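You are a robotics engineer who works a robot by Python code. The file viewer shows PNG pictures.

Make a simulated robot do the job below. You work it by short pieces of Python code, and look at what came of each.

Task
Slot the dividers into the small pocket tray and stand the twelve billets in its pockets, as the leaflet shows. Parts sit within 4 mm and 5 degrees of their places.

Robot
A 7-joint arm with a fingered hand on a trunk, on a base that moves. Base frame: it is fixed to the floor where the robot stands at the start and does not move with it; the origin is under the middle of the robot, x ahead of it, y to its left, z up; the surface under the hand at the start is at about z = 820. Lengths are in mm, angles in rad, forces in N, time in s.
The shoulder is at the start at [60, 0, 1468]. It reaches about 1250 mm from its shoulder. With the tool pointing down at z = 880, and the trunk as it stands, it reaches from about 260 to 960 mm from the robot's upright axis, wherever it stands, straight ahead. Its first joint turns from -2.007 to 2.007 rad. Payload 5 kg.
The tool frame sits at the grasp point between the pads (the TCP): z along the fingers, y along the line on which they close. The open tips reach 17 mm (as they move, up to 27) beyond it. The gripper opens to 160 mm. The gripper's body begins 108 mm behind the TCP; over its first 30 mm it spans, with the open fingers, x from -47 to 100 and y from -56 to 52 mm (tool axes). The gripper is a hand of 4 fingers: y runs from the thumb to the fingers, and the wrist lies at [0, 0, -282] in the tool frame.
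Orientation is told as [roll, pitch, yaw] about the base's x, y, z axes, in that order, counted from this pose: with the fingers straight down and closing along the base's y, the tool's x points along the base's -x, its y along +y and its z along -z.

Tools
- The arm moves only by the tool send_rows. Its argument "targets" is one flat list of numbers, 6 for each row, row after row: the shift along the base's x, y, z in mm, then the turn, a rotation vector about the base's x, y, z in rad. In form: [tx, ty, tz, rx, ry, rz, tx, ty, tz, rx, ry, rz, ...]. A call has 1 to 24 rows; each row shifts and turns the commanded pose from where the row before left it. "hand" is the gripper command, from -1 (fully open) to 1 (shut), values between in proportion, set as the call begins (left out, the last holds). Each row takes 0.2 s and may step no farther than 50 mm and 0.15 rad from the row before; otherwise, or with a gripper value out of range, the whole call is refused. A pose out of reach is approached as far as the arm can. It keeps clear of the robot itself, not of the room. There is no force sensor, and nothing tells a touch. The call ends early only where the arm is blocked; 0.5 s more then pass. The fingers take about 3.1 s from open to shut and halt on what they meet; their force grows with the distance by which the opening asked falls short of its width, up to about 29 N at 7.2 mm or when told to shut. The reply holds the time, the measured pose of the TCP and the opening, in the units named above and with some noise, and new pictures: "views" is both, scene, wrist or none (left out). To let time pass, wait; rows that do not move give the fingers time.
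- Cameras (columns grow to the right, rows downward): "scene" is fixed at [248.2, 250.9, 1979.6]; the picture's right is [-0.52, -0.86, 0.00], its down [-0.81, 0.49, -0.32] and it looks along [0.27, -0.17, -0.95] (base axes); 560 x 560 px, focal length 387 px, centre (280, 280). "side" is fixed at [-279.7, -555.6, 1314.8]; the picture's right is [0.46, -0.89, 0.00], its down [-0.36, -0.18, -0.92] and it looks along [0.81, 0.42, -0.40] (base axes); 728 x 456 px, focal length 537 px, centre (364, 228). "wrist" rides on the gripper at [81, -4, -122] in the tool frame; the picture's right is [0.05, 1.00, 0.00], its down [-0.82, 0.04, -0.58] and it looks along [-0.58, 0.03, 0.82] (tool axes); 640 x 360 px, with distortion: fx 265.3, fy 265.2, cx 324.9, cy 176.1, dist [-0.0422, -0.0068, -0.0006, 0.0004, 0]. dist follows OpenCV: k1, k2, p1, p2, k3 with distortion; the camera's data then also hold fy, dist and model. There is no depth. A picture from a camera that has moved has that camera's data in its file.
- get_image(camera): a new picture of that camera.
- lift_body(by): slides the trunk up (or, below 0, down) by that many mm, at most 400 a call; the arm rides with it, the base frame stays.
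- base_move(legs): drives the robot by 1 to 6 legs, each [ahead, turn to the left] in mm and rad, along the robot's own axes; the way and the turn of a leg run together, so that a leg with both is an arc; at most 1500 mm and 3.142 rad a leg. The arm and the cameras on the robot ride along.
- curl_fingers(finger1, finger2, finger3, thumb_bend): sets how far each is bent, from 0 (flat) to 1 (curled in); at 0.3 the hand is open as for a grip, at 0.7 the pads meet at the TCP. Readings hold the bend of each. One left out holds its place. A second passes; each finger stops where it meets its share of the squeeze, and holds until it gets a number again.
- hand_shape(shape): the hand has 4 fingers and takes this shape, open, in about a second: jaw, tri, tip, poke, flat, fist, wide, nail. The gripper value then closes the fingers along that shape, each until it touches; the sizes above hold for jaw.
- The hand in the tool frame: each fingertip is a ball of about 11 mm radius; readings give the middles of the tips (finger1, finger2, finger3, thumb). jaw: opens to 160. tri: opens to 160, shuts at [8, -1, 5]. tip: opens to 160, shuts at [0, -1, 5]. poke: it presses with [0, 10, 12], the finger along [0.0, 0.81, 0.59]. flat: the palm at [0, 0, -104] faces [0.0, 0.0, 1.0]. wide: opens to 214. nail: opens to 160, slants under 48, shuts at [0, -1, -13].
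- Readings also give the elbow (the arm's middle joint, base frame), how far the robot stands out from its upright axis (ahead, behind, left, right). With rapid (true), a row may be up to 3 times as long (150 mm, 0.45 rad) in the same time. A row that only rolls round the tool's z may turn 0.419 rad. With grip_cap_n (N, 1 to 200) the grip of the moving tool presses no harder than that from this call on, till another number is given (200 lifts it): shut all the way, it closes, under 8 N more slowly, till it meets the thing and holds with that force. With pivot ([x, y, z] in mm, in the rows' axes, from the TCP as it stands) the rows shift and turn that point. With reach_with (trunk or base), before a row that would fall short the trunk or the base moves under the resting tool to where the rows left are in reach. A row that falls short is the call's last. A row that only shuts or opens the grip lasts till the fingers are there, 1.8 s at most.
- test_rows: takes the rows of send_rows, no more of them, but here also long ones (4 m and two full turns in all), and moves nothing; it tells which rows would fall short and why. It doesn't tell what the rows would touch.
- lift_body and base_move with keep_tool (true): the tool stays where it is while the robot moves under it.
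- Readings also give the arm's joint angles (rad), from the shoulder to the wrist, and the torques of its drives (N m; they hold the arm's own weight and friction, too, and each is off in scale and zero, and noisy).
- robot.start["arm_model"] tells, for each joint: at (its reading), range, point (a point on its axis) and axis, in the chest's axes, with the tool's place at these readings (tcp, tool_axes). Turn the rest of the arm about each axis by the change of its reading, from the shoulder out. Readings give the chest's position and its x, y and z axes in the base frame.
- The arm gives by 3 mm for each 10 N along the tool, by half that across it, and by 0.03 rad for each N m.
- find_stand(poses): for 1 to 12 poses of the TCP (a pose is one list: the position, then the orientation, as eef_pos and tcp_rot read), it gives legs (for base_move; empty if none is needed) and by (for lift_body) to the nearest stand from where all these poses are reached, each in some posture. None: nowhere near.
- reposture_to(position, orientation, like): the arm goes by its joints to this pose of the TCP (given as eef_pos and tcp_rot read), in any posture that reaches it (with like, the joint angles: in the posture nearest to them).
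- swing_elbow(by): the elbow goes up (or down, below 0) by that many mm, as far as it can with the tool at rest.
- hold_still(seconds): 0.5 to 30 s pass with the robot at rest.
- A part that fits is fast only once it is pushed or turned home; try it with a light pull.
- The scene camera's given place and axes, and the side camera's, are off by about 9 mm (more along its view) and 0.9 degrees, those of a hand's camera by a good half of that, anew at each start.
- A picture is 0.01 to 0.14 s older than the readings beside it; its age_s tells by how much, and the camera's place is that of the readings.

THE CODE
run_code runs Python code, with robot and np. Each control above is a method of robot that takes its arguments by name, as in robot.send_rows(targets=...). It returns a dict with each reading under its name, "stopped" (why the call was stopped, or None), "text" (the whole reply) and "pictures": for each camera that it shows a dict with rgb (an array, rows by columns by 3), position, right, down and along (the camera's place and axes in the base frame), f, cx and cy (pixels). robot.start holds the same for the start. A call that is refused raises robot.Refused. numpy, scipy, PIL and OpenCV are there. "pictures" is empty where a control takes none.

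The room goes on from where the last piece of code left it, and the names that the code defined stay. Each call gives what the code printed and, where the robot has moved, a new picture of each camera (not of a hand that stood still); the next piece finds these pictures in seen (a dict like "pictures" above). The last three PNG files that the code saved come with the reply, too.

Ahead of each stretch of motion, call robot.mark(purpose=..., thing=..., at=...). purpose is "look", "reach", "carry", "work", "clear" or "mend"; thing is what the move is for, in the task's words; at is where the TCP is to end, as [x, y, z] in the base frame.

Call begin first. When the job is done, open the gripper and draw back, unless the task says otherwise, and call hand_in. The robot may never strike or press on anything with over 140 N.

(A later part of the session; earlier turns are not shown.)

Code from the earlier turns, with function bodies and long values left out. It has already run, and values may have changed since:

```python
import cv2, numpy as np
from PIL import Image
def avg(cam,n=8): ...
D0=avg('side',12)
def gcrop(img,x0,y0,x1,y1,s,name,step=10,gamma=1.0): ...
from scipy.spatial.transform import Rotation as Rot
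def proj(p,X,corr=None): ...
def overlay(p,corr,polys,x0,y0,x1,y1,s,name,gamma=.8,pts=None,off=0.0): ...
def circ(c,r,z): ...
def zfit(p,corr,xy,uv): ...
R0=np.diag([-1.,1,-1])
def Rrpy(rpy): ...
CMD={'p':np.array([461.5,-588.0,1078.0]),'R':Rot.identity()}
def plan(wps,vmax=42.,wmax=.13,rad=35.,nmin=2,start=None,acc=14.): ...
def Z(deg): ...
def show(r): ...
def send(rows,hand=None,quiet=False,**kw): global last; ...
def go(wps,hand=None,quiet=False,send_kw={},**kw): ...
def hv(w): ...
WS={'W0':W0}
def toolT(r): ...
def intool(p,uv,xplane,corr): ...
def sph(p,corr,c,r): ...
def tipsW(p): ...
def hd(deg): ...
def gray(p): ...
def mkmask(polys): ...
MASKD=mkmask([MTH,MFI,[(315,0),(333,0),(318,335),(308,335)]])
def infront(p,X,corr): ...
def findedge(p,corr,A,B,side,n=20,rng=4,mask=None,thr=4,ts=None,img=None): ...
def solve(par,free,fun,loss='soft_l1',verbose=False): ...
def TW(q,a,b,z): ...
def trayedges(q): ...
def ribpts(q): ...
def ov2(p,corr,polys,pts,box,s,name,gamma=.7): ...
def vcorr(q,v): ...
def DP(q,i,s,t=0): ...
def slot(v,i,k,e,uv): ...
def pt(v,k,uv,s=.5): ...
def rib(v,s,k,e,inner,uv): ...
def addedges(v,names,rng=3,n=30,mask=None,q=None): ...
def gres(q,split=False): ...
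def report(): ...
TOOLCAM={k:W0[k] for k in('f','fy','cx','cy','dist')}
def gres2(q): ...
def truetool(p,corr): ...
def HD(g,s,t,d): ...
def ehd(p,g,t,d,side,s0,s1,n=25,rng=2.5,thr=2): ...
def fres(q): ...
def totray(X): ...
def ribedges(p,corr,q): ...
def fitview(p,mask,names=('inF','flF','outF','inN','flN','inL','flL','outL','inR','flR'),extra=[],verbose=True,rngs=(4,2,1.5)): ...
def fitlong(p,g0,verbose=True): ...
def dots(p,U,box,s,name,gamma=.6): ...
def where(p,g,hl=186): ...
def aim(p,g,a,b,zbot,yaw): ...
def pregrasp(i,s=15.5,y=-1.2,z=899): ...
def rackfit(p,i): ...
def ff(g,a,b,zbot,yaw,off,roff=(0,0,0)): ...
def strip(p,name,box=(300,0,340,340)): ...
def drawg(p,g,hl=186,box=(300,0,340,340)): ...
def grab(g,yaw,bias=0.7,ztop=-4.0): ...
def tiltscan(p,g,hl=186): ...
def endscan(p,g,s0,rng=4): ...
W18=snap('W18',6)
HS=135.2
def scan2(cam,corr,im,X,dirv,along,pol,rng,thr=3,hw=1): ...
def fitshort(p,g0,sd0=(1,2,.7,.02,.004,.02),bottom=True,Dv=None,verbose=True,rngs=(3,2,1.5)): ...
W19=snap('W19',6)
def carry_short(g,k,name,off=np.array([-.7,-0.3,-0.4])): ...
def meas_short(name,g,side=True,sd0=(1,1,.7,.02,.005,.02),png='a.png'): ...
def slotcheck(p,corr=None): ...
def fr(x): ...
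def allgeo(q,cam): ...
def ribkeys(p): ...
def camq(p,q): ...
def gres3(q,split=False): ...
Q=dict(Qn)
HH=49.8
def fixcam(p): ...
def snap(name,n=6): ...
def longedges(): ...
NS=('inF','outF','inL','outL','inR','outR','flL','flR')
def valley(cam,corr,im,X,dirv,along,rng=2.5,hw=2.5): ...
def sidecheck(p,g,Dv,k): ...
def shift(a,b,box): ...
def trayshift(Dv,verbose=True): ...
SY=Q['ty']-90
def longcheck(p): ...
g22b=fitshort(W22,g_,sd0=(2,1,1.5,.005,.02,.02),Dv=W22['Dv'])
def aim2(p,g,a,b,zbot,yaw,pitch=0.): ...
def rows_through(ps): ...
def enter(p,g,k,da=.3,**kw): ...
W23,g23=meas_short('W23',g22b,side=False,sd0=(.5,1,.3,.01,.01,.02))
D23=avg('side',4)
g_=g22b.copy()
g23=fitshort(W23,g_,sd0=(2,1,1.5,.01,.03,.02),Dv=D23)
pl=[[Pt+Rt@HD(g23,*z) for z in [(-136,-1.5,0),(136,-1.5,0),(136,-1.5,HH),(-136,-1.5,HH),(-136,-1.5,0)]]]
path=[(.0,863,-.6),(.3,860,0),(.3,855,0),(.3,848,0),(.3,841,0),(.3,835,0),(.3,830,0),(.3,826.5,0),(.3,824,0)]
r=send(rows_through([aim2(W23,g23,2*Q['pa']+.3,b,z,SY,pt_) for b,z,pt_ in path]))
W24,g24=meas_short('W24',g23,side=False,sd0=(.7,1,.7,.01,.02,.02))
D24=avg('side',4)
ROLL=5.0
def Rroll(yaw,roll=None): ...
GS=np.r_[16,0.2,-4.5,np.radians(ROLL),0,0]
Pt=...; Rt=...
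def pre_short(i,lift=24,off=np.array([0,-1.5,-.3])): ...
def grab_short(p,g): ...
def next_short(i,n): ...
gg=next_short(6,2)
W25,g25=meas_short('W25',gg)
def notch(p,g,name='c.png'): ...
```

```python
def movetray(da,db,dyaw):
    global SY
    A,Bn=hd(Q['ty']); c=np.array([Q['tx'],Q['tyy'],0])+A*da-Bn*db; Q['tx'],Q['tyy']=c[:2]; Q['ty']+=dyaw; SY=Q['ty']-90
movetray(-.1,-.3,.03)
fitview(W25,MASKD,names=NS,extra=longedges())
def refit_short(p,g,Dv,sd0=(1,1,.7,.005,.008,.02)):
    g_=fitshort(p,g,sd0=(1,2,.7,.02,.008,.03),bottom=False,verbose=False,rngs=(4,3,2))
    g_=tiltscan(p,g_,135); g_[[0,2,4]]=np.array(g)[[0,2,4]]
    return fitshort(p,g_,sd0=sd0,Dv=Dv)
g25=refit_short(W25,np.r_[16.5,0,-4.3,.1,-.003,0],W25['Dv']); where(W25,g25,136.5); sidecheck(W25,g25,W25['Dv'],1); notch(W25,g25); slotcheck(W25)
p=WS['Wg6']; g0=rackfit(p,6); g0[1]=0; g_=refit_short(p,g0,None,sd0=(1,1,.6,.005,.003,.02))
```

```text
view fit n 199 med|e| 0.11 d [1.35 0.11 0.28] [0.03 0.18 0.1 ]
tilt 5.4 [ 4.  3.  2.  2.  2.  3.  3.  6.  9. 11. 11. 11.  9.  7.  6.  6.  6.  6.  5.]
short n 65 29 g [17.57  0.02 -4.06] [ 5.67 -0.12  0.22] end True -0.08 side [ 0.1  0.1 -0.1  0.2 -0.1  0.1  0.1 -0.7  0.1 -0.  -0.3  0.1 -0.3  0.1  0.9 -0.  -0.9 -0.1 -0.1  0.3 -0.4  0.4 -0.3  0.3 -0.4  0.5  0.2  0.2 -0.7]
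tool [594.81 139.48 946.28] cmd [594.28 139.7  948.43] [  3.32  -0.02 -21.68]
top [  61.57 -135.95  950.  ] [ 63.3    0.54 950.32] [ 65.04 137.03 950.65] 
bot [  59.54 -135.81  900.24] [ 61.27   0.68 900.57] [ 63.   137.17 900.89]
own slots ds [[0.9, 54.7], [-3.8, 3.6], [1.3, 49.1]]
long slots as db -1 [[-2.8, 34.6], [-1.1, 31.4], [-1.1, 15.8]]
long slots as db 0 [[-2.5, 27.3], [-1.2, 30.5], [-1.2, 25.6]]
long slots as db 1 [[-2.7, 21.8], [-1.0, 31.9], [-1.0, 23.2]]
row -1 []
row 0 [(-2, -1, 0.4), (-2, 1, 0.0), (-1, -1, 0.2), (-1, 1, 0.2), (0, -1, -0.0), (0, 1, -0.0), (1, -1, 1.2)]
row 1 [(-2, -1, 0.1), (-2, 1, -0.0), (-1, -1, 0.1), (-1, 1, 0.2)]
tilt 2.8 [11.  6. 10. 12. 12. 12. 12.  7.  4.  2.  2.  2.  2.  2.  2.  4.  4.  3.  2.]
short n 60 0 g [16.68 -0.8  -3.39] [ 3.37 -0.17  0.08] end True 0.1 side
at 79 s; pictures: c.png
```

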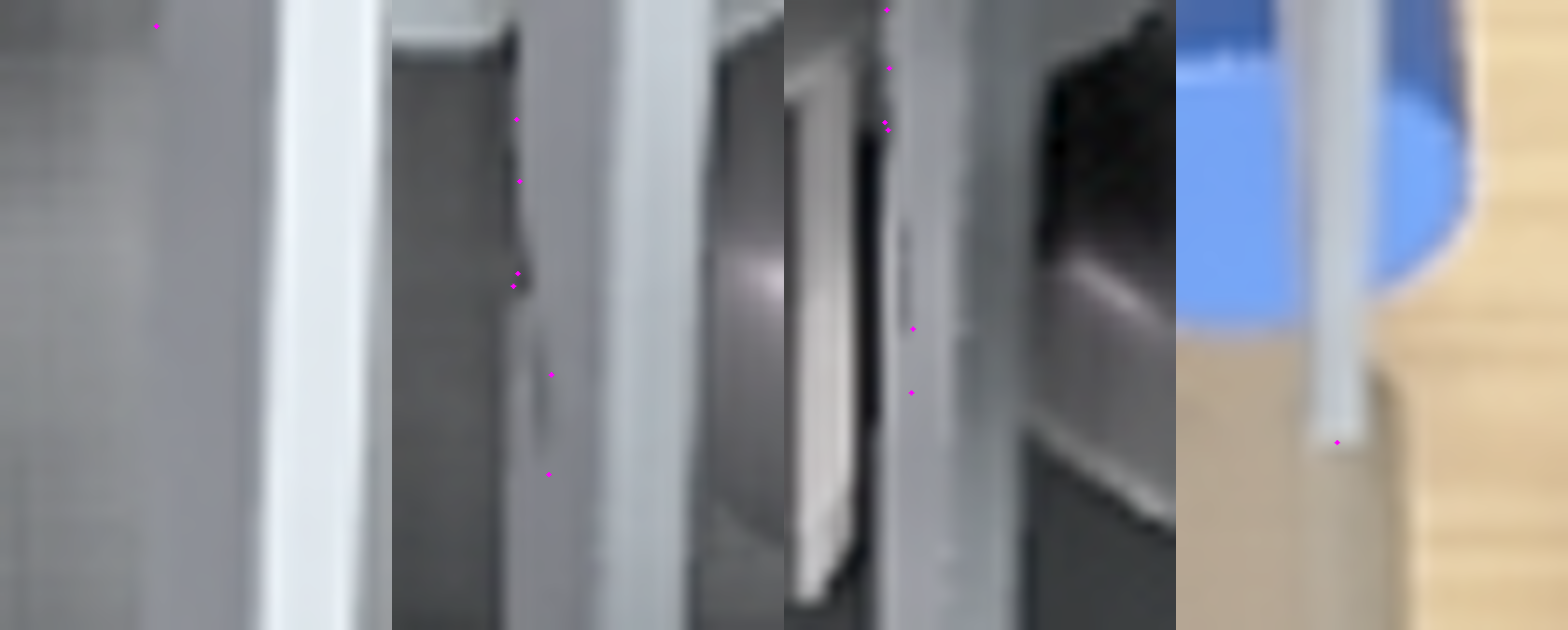

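```python
g25[0]=16.9; g25[2]=-3.75
ENTRY=[(1.0,899.5,1.2),(1.0,897,1.3),(.8,894.5,1.3),(.0,892,1.3),(-.1,889,1.1),(.1,885,.6),(.3,880.5,.1),(.4,876,0),(.4,872,0),(.4,868,0),(.4,865,0)]
enter(W25,g25,1,da=.1)
W26,g26=meas_short('W26',g25,side=True,sd0=(.5,1,.5,.01,.02,.02)); print(endscan(W25,g25,135),endscan(W26,g25,135))
```

```text
t 81.4 pos [593.6, 139.8, 911.4] cmd [593.24 139.32 913.19] rpy [5.79, -0.17, -22.46] cmd [5.47, 0.1, -22.42] w 0.0 stop None
view fit n 170 med|e| 0.11 d [ 0.29 -0.34  0.99] [-0.   -0.01  0.03]
short n 65 25 g [16.97 -0.01 -3.93] [ 5.85 -0.05  0.3 ] end True 0.17 side [-0.1 -0.6 -0.2 -0.   0.4  0.8 -0.1 -0.   0.1  0.8  0.3  0.   0.1  0.5  0.3  0.   0.   0.5 -0.1 -0.7  0.2 -0.2  0.3 -0.6 -0.3]
tool [594.4  139.21 911.98] cmd [593.24 139.32 913.19] [  5.82  -0.22 -22.39]
top [  63.06 -135.15  915.21] [ 62.92   0.85 915.82] [ 62.78 136.84 916.43] 
bot [  63.04 -134.93  865.41] [ 62.9    1.07 866.02] [ 62.76 137.07 866.63]
(np.float64(135.0), array([313.52, 296.58]), np.float32(6.3225574)) (np.float64(135.0), array([313.52, 296.58]), np.float32(6.66318))
at 81 s; pictures: scene, wrist, side, a.png, b.png
```

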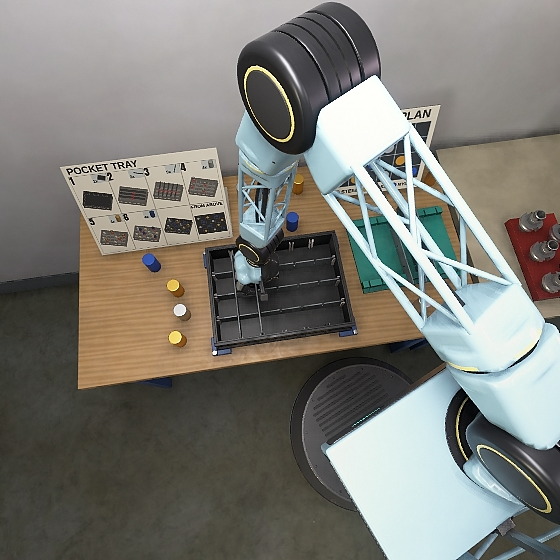

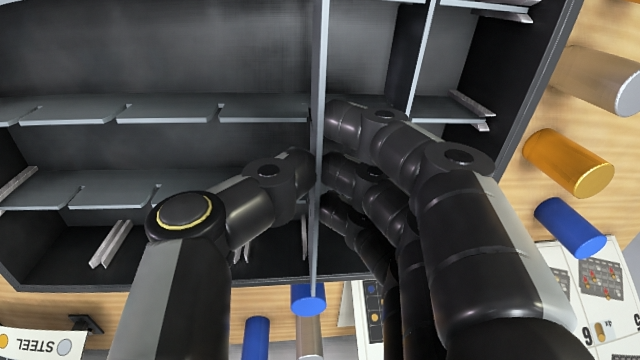

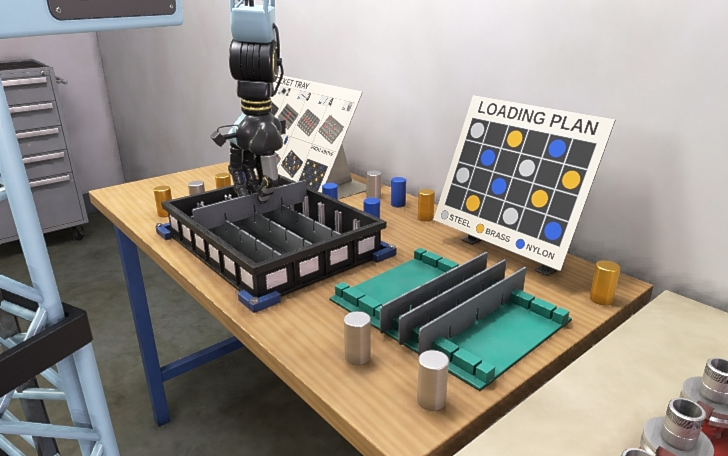

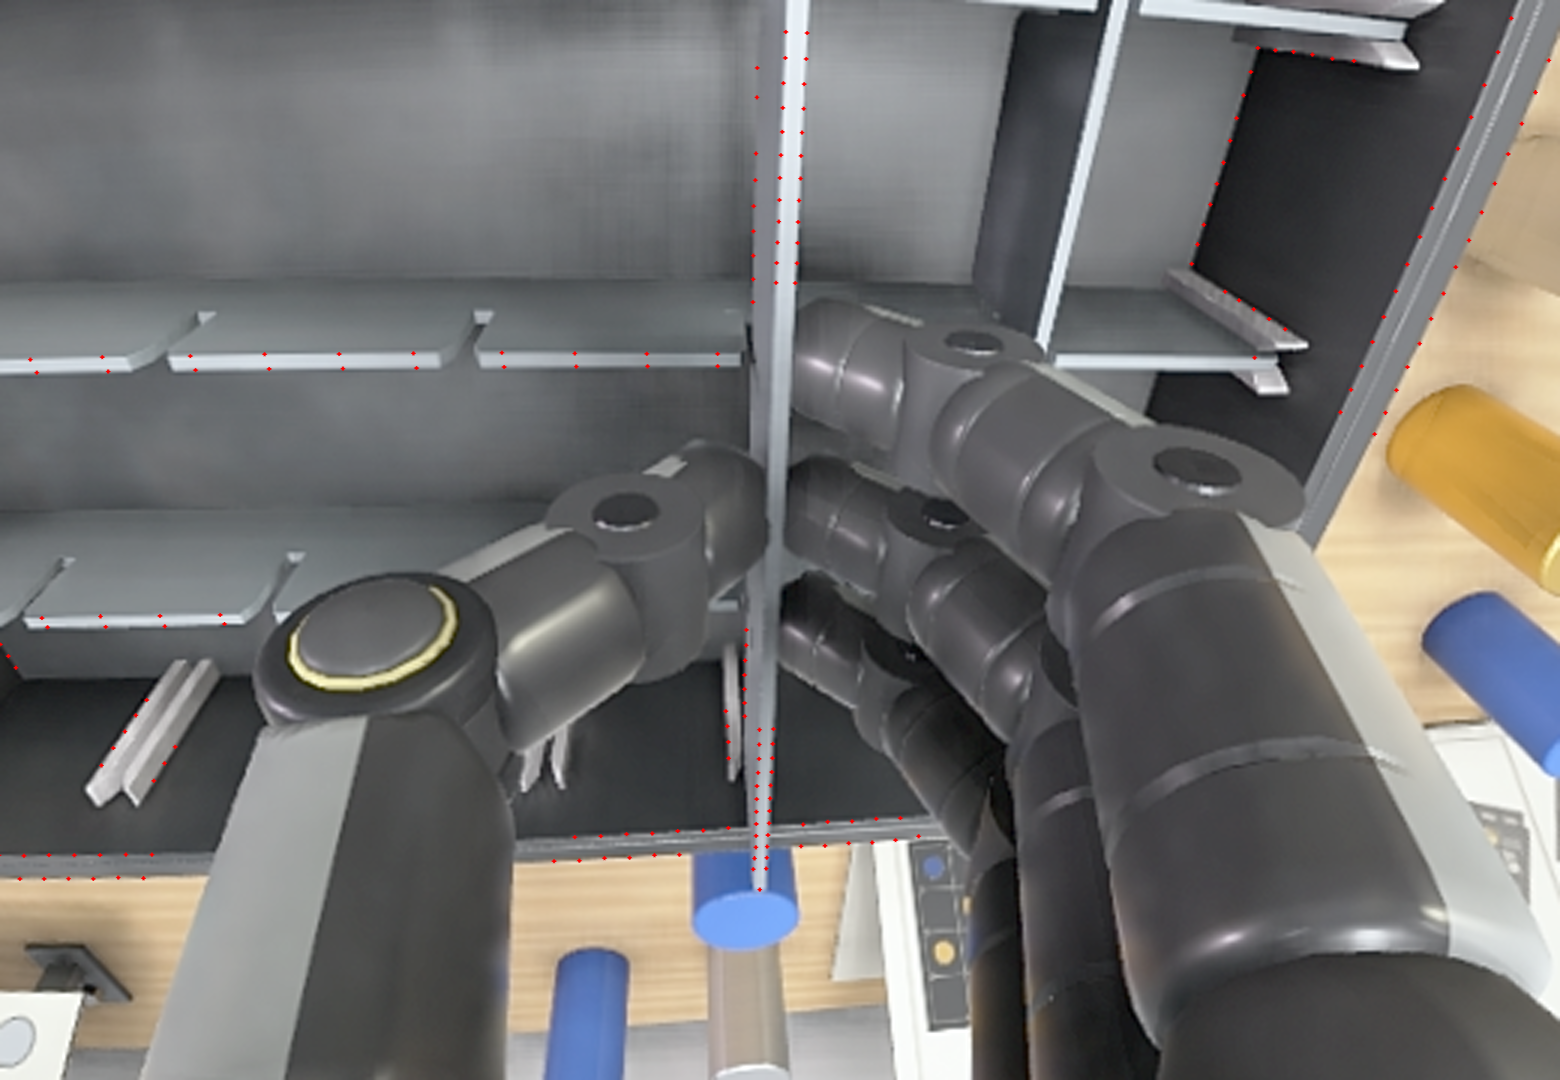

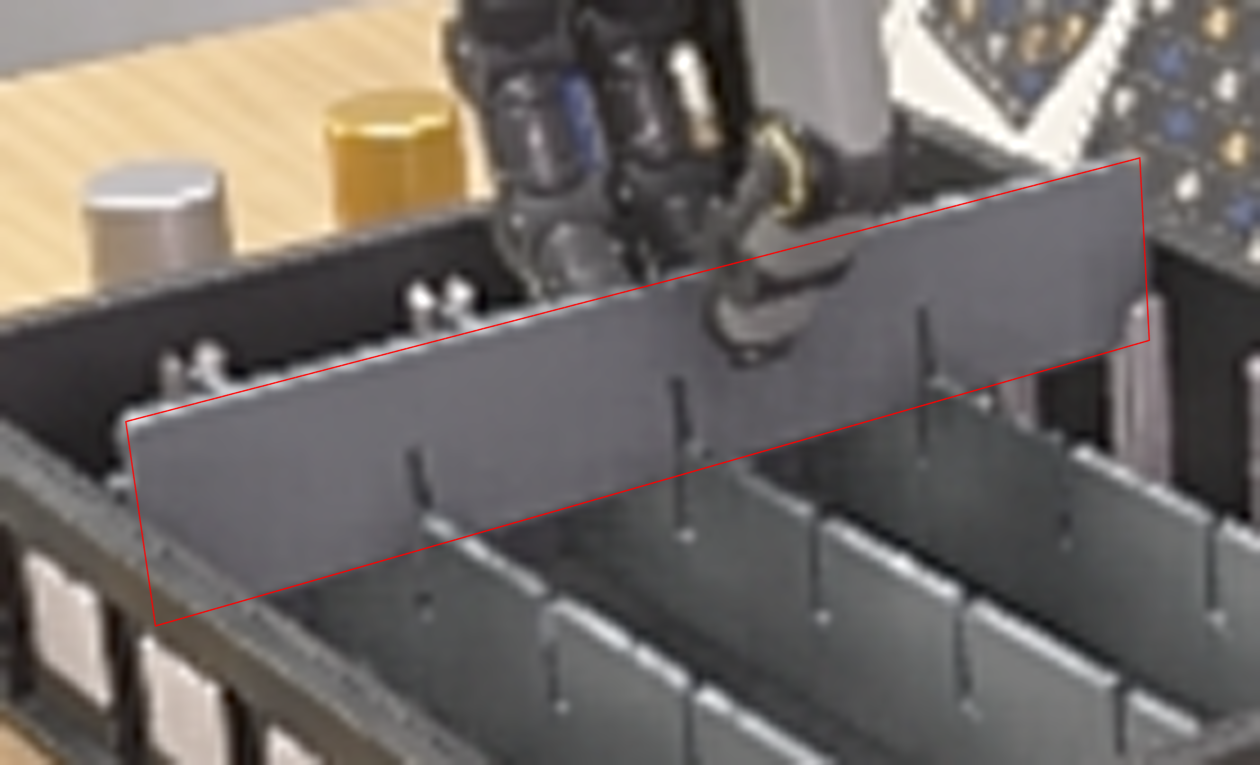

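```python
def seat(p,g,k,name):
    path=[(.6,861),(.4,855),(.4,848),(.4,841),(.4,835),(.4,830),(.4,826.5),(.4,823.8)]
    r=send(rows_through([aim2(p,g,k*Q['pa']+.1,b,z,SY,0) for b,z in path]))
    p2,g2=meas_short(name,g,side=False,sd0=(.5,1,.5,.01,.01,.02),png=name+'.png'); Pt,Rt=truetool(p2,p2['corr'])
    zb=np.array([(Pt+Rt@HD(g2,s_,0,HH))[2] for s_ in(-136,136)])
    assert abs(zb-Q['zf']).max()<1.8, zb
    return p2,g2
def next_short(i,n):
    robot.mark(purpose='clear',thing='short divider %d'%(n-1),at=list(CMD['p']+[0,0,60]))
    send([[0]*6],hand=hv(10),quiet=True)
    up=CMD['p']+[0,0,85]; Rnow=CMD['R']
    tp,tR=pre_short(i,off=np.array([-.7,-.3,-.8])); over=tp.copy(); over[2]=955
    robot.mark(purpose='reach',thing='short divider %d'%n,at=[tp[0],tp[1],873])
    go([(up,Rnow,45),(over,tR,45),(tp,tR)])
    p=snap('Wp%d'%i,6); g0=rackfit(p,i); print('model',g0[:3],np.degrees(g0[3:]))
    g=fitshort(p,g0,sd0=(1,2,.6,.01,.003,.02),rngs=(4,3,2,1.5))
    assert abs(g[:3]-g0[:3]).max()<2.5
    grab_short(p,g)
    p=snap('Wg%d'%i,6); g0=rackfit(p,i); print('model',g0[:3],np.degrees(g0[3:])); g0[1]=0; g0[5]=0; g=refit_short(p,g0,None,sd0=(1,1,.6,.005,.003,.02))
    g[1]=0.1; g[3]=np.radians(5.7); g[5]=0
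    return g
W27,g27=seat(W26,g26,1,'W27')
GS[1]=0.7
gg=next_short(5,3)
carry_short(gg,0,'short divider 3',off=np.array([.3,-.4,-1.2]))
def hover(name,gg,k):
    p=snap(name,8); fitview(p,MASKD,names=NS,extra=longedges()); p['Dv']=Dv=avg('side',4)
    g=refit_short(p,gg,Dv); Pt,Rt=where(p,g,136.5); sidecheck(p,g,Dv,k); longcheck(p); trayshift(Dv); notch(p,g)
    dots(p,np.r_[p['U'],p['UG']],(60,0,580,360),3,'a.png')
    c=proj(D0,Pt,Q['cD'])[0].astype(int); pl=[[Pt+Rt@HD(g,*z) for z in [(-136,-1.5,0),(136,-1.5,0),(136,-1.5,HH),(-136,-1.5,HH),(-136,-1.5,0)]]]
    ov2(Dv,Q['cD'],pl,None,(c[0]-80,c[1]-30,c[0]+60,c[1]+55),9,'b.png')
    return p,g
W28,g28=hover('W28',gg,0)
```

```text
t 83.3 pos [592.2, 139.7, 871.4] cmd [592.71 139.25 870.89] rpy [5.84, 0.29, -22.4] cmd [5.49, 0.35, -22.37] w 0.0 stop None
view fit n 141 med|e| 0.12 d [ 0.47  0.75 -0.08] [ 0.15  0.1  -0.09]
short n 57 0 g [16.93 -0.01 -3.89] [ 5.85 -0.33  0.42] end True -0.03 side 
tool [593.03 138.65 870.89] cmd [592.71 139.25 870.89] [  5.93   0.42 -22.28]
top [  62.04 -136.12  875.18] [ 61.84  -0.12 874.89] [ 61.63 135.88 874.6 ] 
bot [  62.11 -136.22  825.38] [ 61.91  -0.22 825.09] [ 61.71 135.78 824.8 ]
t 88.9 pos [469.5, -394.4, 896.9] cmd [ 468.68 -393.2   897.39] rpy [5.1, 0.06, -20.8] cmd [5.0, 0.0, -20.51] w 10.6 stop None
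model [17.59 -0.44 18.68] [ 5.01 -0.02 -0.39]
short n 59 0 g [17.7  -1.03 18.83] [ 5.06 -0.01 -0.51] end True 0.02 side 
shift [ -1.43   1.02 -23.39]
t 90.9 pos [467.9, -393.6, 873.3] cmd [ 467.25 -392.18  874.  ] rpy [4.98, 0.11, -20.17] cmd [5.0, 0.0, -20.0] w 0.0 stop None
model [15.88  0.46 -4.78] [ 4.97 -0.07  0.07]
tilt 4.6 [ 7.  2.  3.  5.  6.  8. 11. 12. 12. 12. 10.  5.  2.  1.  1.  1.  1.  2.  3.]
short n 59 0 g [16.19 -0.49 -4.36] [ 5.01 -0.04  0.17] end True 0.06 side 
t 95.0 pos [568.4, 83.0, 946.6] cmd [568.43  82.31 948.64] rpy [5.9, -0.06, -22.57] cmd [5.65, -0.09, -22.63] w 0.1 stop None
[-0.024, 1.033, 0.094, 2.1, -0.291, -0.037, -0.815]
view fit n 244 med|e| 0.1 d [0.3  2.38 0.89] [ 0.03 -0.01  0.02]
tilt 6.2 [ 6.  3.  2.  2.  1.  2.  2.  3.  3.  6.  9. 11. 11. 11.  8.  6.  6.  5.  5.]
short n 60 27 g [16.   -0.03 -4.29] [ 6.36 -0.07 -0.13] end True 0.01 side [-0.1 -0.  -0.2  0.   0.2  0.1 -0.  -0.2  0.1  0.2  0.2  0.1 -1.1  0.2  0.2  0.1 -0.6 -0.   0.1  0.4 -0.9 -0.4 -0.2  0.4 -0.2  0.2 -0.1]
tool [568.96  81.53 946.04] cmd [568.43  82.31 948.64] [  5.92   0.   -22.59]
top [  -0.49 -135.95  950.12] [ -0.11   0.55 950.3 ] [  0.28 137.04 950.48] 
bot [  -0.87 -135.89  900.32] [ -0.49   0.61 900.5 ] [ -0.1  137.11 900.68]
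own slots ds [[0.0, 38.5], [2.3, 20.6], [0.5, 26.8]]
long slots as db -1 [[-5.8, 0.5], [-2.7, 42.2], [-2.2, 19.6]]
long slots as db 0 [[-6.2, 20.7], [-3.6, 36.0], [-1.7, 41.6]]
long slots as db 1 [[5.8, 15.4], [-3.1, 35.3], [-1.8, 22.3]]
long b [([0.21, 0.35], 13), ([0.53, 0.59], 34), ([0.52, 0.65], 9)]
[0.1  0.03] 0.967 ab [-0.2   0.09]
[0.1  0.37] 0.927 ab [-1.39 -0.9 ]
[ 0.35 -0.08] 0.957 ab [-0.1   0.72]
[ 0.15 -0.11] 0.964 ab [0.2 0.4]
at 95 s; pictures: scene, wrist, side, c.png, a.png, b.png
```

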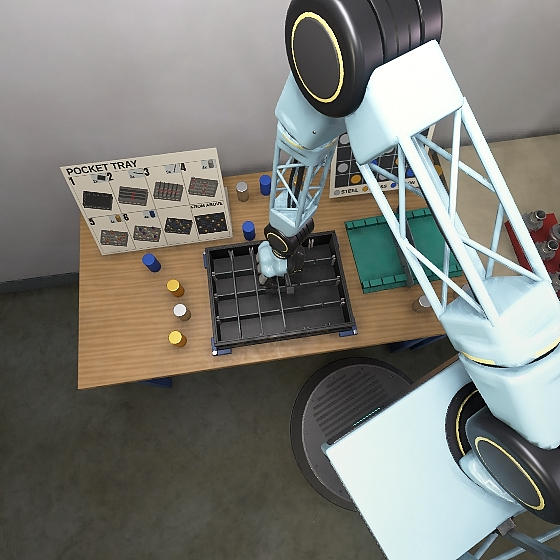

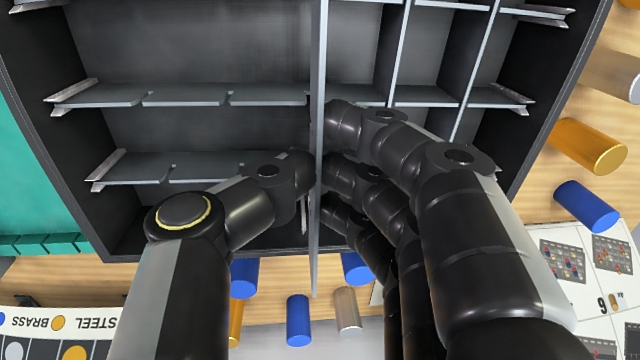

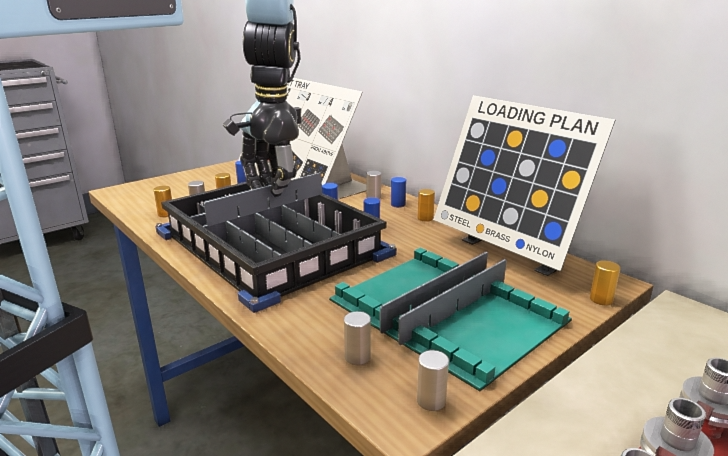

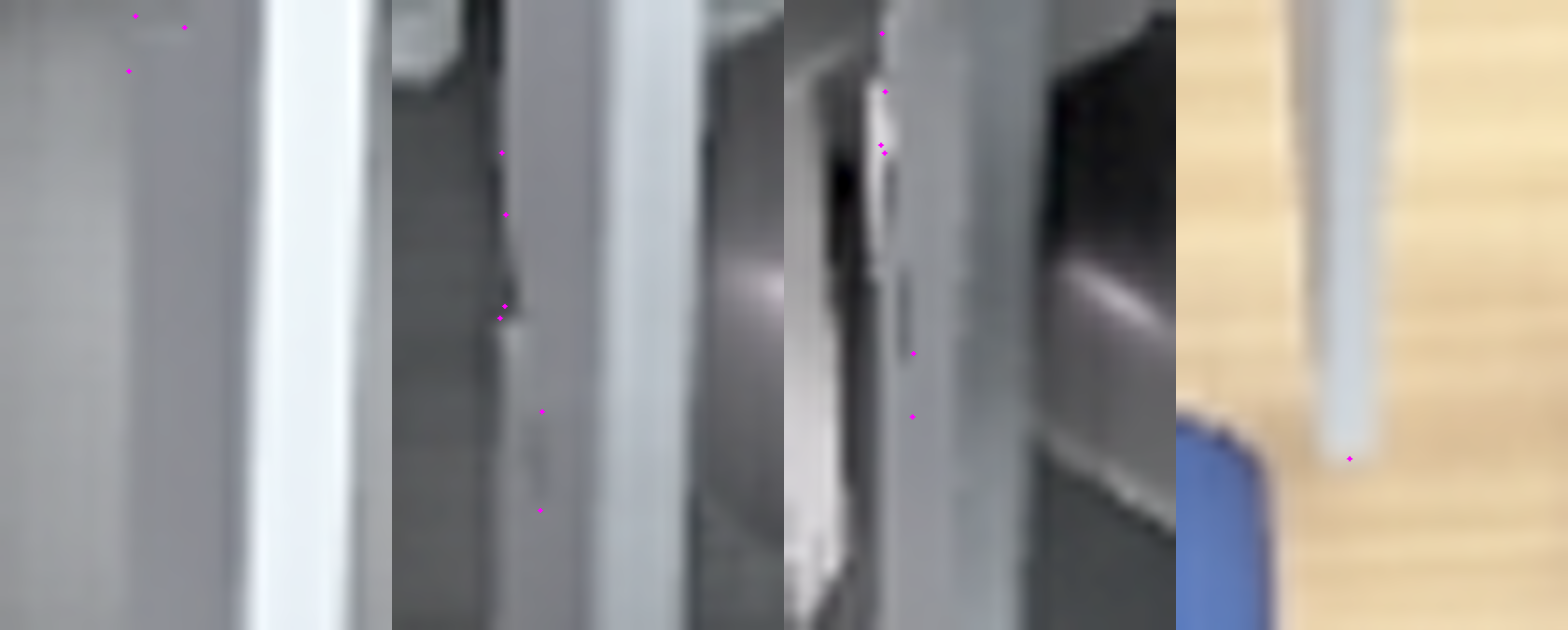

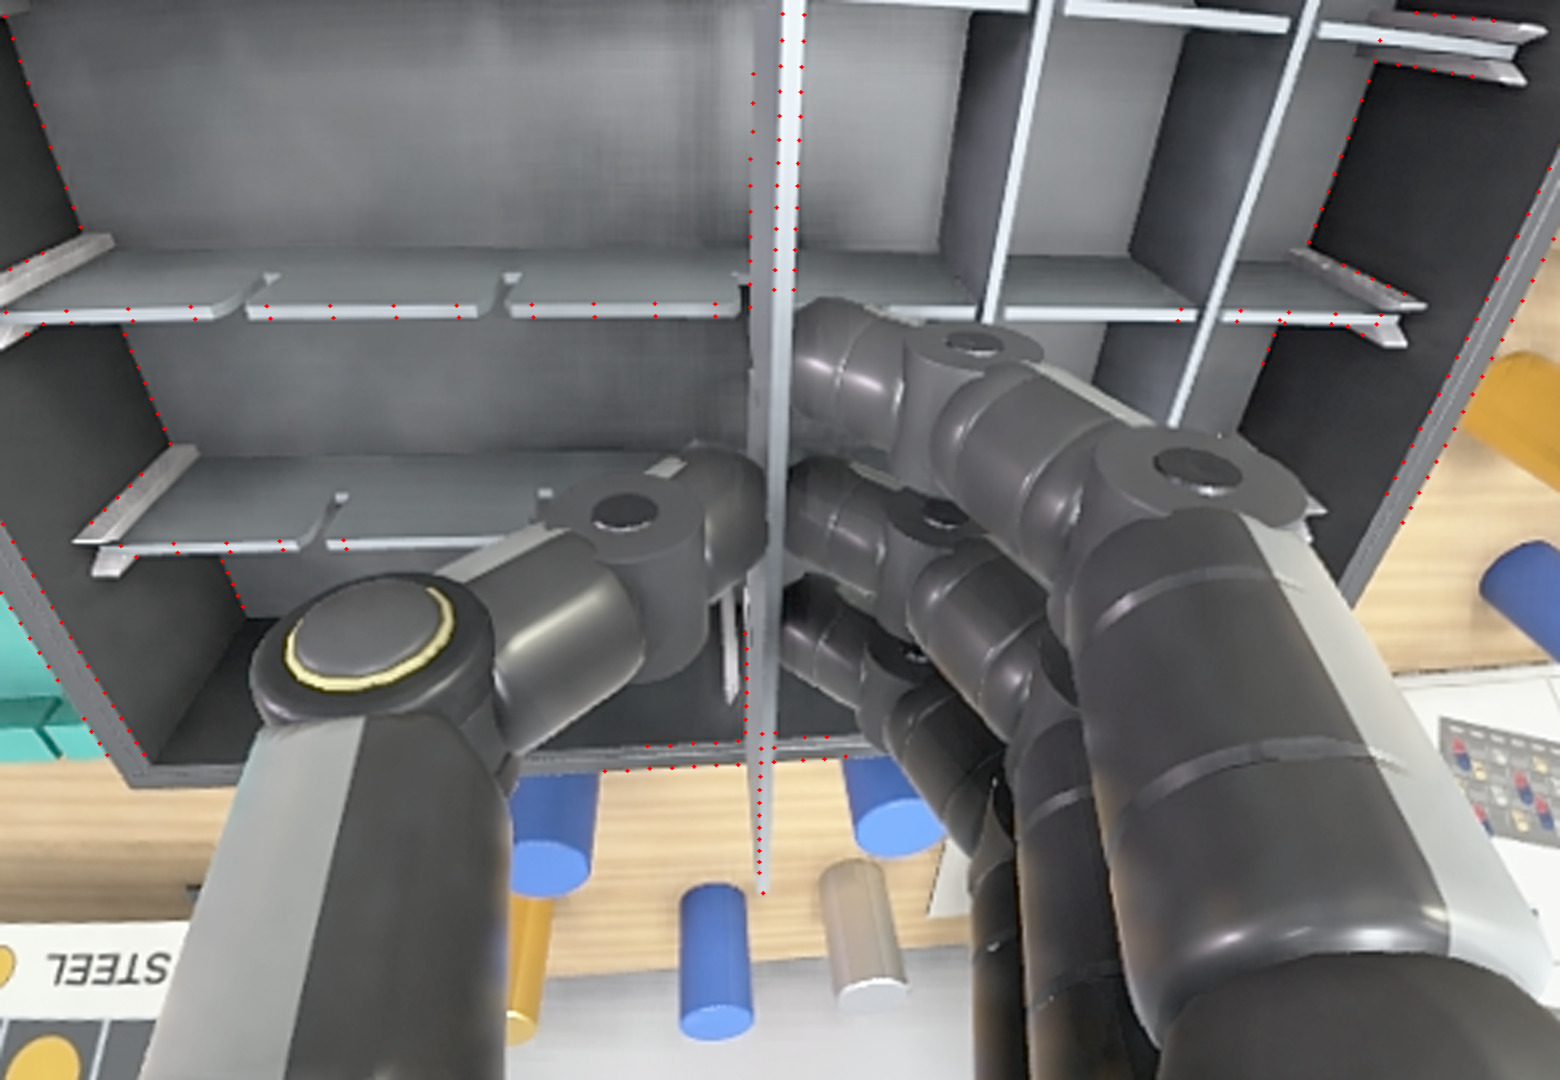

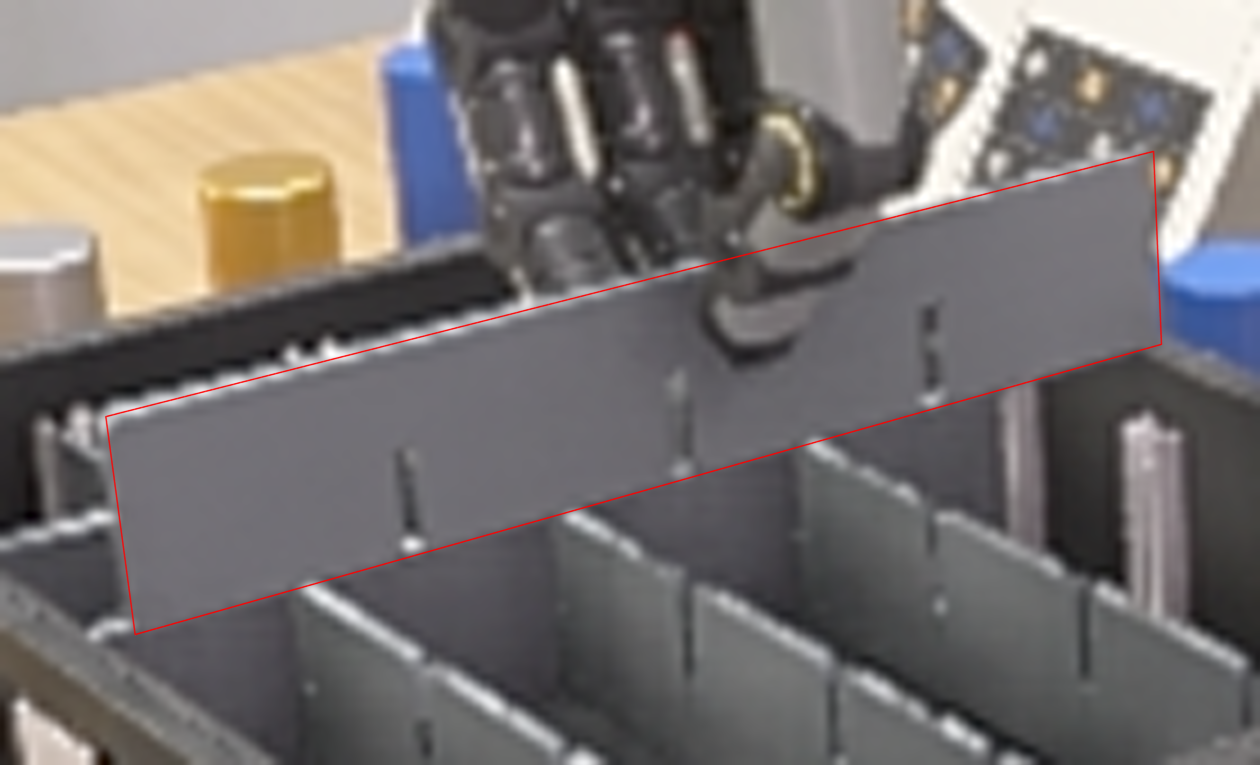

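```python
Q['lb']=np.array([.3,.6,.65])
def place_short(p,g,k,n1,n2):
    e0=endscan(p,g,135)[1]
    enter(p,g,k,da=.1)
    p2,g2=meas_short(n1,g,side=True,sd0=(.5,1,.5,.01,.02,.02)); Pt,Rt=truetool(p2,p2['corr'])
    print('dz',Pt[2]-CMD['p'][2],'dpitch',np.degrees(g2[4]-g[4]),'end',e0,endscan(p2,g,135)[1])
    assert Pt[2]-CMD['p'][2]<1.0 and abs(np.degrees(g2[4]-g[4]))<1.0 and abs(endscan(p2,g,135)[1][1]-e0[1])<1.6
    return seat(p2,g2,k,n2)
g28[0]=15.65; g28[2]=-4.1
W30,g30=place_short(W28,g28,0,'W29','W30')
gg=next_short(4,4)
gg[3]=np.radians(6.0)
carry_short(gg,-1,'short divider 4',off=np.array([.3,-.6,-2]))
W31,g31=hover('W31',gg,-1)
```

```text
t 97.6 pos [568.2, 83.1, 911.6] cmd [568.04  82.66 913.31] rpy [6.3, -0.11, -23.09] cmd [6.08, -0.01, -22.79] w 0.1 stop None
view fit n 228 med|e| 0.13 d [1.12 0.62 0.22] [ 0.11 -0.02  0.05]
short n 66 24 g [15.8  -0.02 -4.12] [ 6.93 -0.07 -0.43] end True 0.09 side [-1.2 -1.   0.1  0.2  0.7  0.2  0.   0.   0.3 -1.2  0.1 -0.1  0.   0.2  0.5  0.2 -0.2 -0.1  0.6 -0.4  0.7 -0.1 -0.1 -0.6]
tool [569.    82.63 911.7 ] cmd [568.04  82.66 913.31] [  6.32  -0.09 -23.09]
top [   1.15 -135.65  915.34] [  1.06   0.35 915.77] [  0.97 136.35 916.2 ] 
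bot [   0.62 -135.49  865.54] [  0.53   0.5  865.97] [  0.44 136.5  866.4 ]
dz -1.6029587848623805 dpitch 0.006132733519453296 end [314.41 297.66] [314.42 297.49]
t 99.6 pos [568.5, 82.8, 870.8] cmd [567.73  81.81 871.09] rpy [6.82, 0.4, -22.92] cmd [6.69, 0.17, -22.75] w 0.2 stop None
view fit n 174 med|e| 0.25 d [0.75 1.44 0.76] [ 0.18 -0.22  0.06]
short n 57 0 g [15.74  0.02 -4.14] [ 6.83 -0.41 -0.13] end True -0.05 side 
tool [568.89  82.62 870.41] cmd [567.73  81.81 871.09] [  6.73   0.48 -23.15]
top [   2.02 -135.64  874.81] [  1.03   0.35 874.65] [  0.04 136.35 874.5 ] 
bot [   1.94 -135.7   825.01] [  0.94   0.3  824.85] [ -0.05 136.29 824.7 ]
t 104.6 pos [484.1, -357.6, 895.9] cmd [ 482.58 -355.55  897.39] rpy [5.16, -0.06, -20.8] cmd [5.0, 0.0, -20.48] w 10.1 stop None
model [18.93 -1.64 19.37] [ 5.17  0.21 -0.44]
short n 58 0 g [18.91 -1.94 19.45] [ 5.24  0.21 -0.54] end True -0.0 side 
shift [ -2.86   0.65 -24.09]
t 106.6 pos [481.4, -355.8, 871.7] cmd [ 479.71 -354.9   873.3 ] rpy [5.04, -0.11, -20.28] cmd [5.0, 0.0, -19.94] w 0.2 stop None
model [14.84  1.11 -5.23] [ 5.16  0.14 -0.01]
tilt 4.8 [ 7.  2.  2.  3.  5.  7.  9. 11. 12. 12. 12. 11.  6.  3.  2.  2.  2.  1.  2.]
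short n 61 0 g [14.76  0.12 -5.09] [ 5.36  0.12 -0.22] end True -0.01 side 
t 110.5 pos [543.5, 25.5, 948.7] cmd [543.11  25.42 948.76] rpy [5.9, -0.52, -22.52] cmd [5.95, -0.26, -22.63] w 0.2 stop None
[0.075, 1.025, 0.077, 2.166, -0.337, -0.096, -0.88]
view fit n 240 med|e| 0.09 d [-0.09  1.06  1.31] [ 0.05 -0.02  0.09]
tilt 5.8 [ 7.  3.  2.  1.  2.  2.  3.  3.  7. 10. 11. 11. 10.  8.  6.  5.  4.  5.  5.]
short n 58 29 g [15.04  0.21 -5.11] [ 5.88  0.18 -0.39] end True 0.07 side [ 0.  -0.  -0.   0.   0.2  0.1 -0.  -1.3  0.1 -0.2  0.1  0.2 -0.1  0.1  0.2 -0.3  0.2 -0.2  0.2  0.2 -0.1  0.   1.2 -0.4 -0.5  1.  -0.4  0.5 -0.4]
tool [544.6   25.09 947.89] cmd [543.11  25.42 948.76] [  6.    -0.32 -22.55]
top [ -62.56 -135.8   952.52] [-61.43   0.7  952.91] [-60.3  137.19 953.3 ] 
bot [ -62.45 -135.66  902.72] [-61.32   0.84 903.11] [-60.19 137.33 903.5 ]
own slots ds [[-0.4, 39.5], [2.5, 15.1], [0.3, 32.7]]
long slots as db -1 [[-3.7, 66.6], [-0.5, 1.4], [-2.2, 34.5]]
long slots as db 0 [[6.2, 1.1], [-3.4, 38.8], [-2.6, 33.5]]
long slots as db 1 [[-6.6, 0.6], [2.3, 6.2], [-2.8, 28.1]]
long b [([0.17, 0.4], 23), ([0.39, 0.52], 34), None]
[0.11 0.02] 0.967 ab [-0.19  0.1 ]
[0.11 0.38] 0.926 ab [-1.44 -0.91]
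[ 0.32 -0.12] 0.952 ab [0.16 0.75]
[ 0.16 -0.1 ] 0.957 ab [0.18 0.41]
at 110 s; pictures: scene, wrist, side, c.png, a.png, b.png
```

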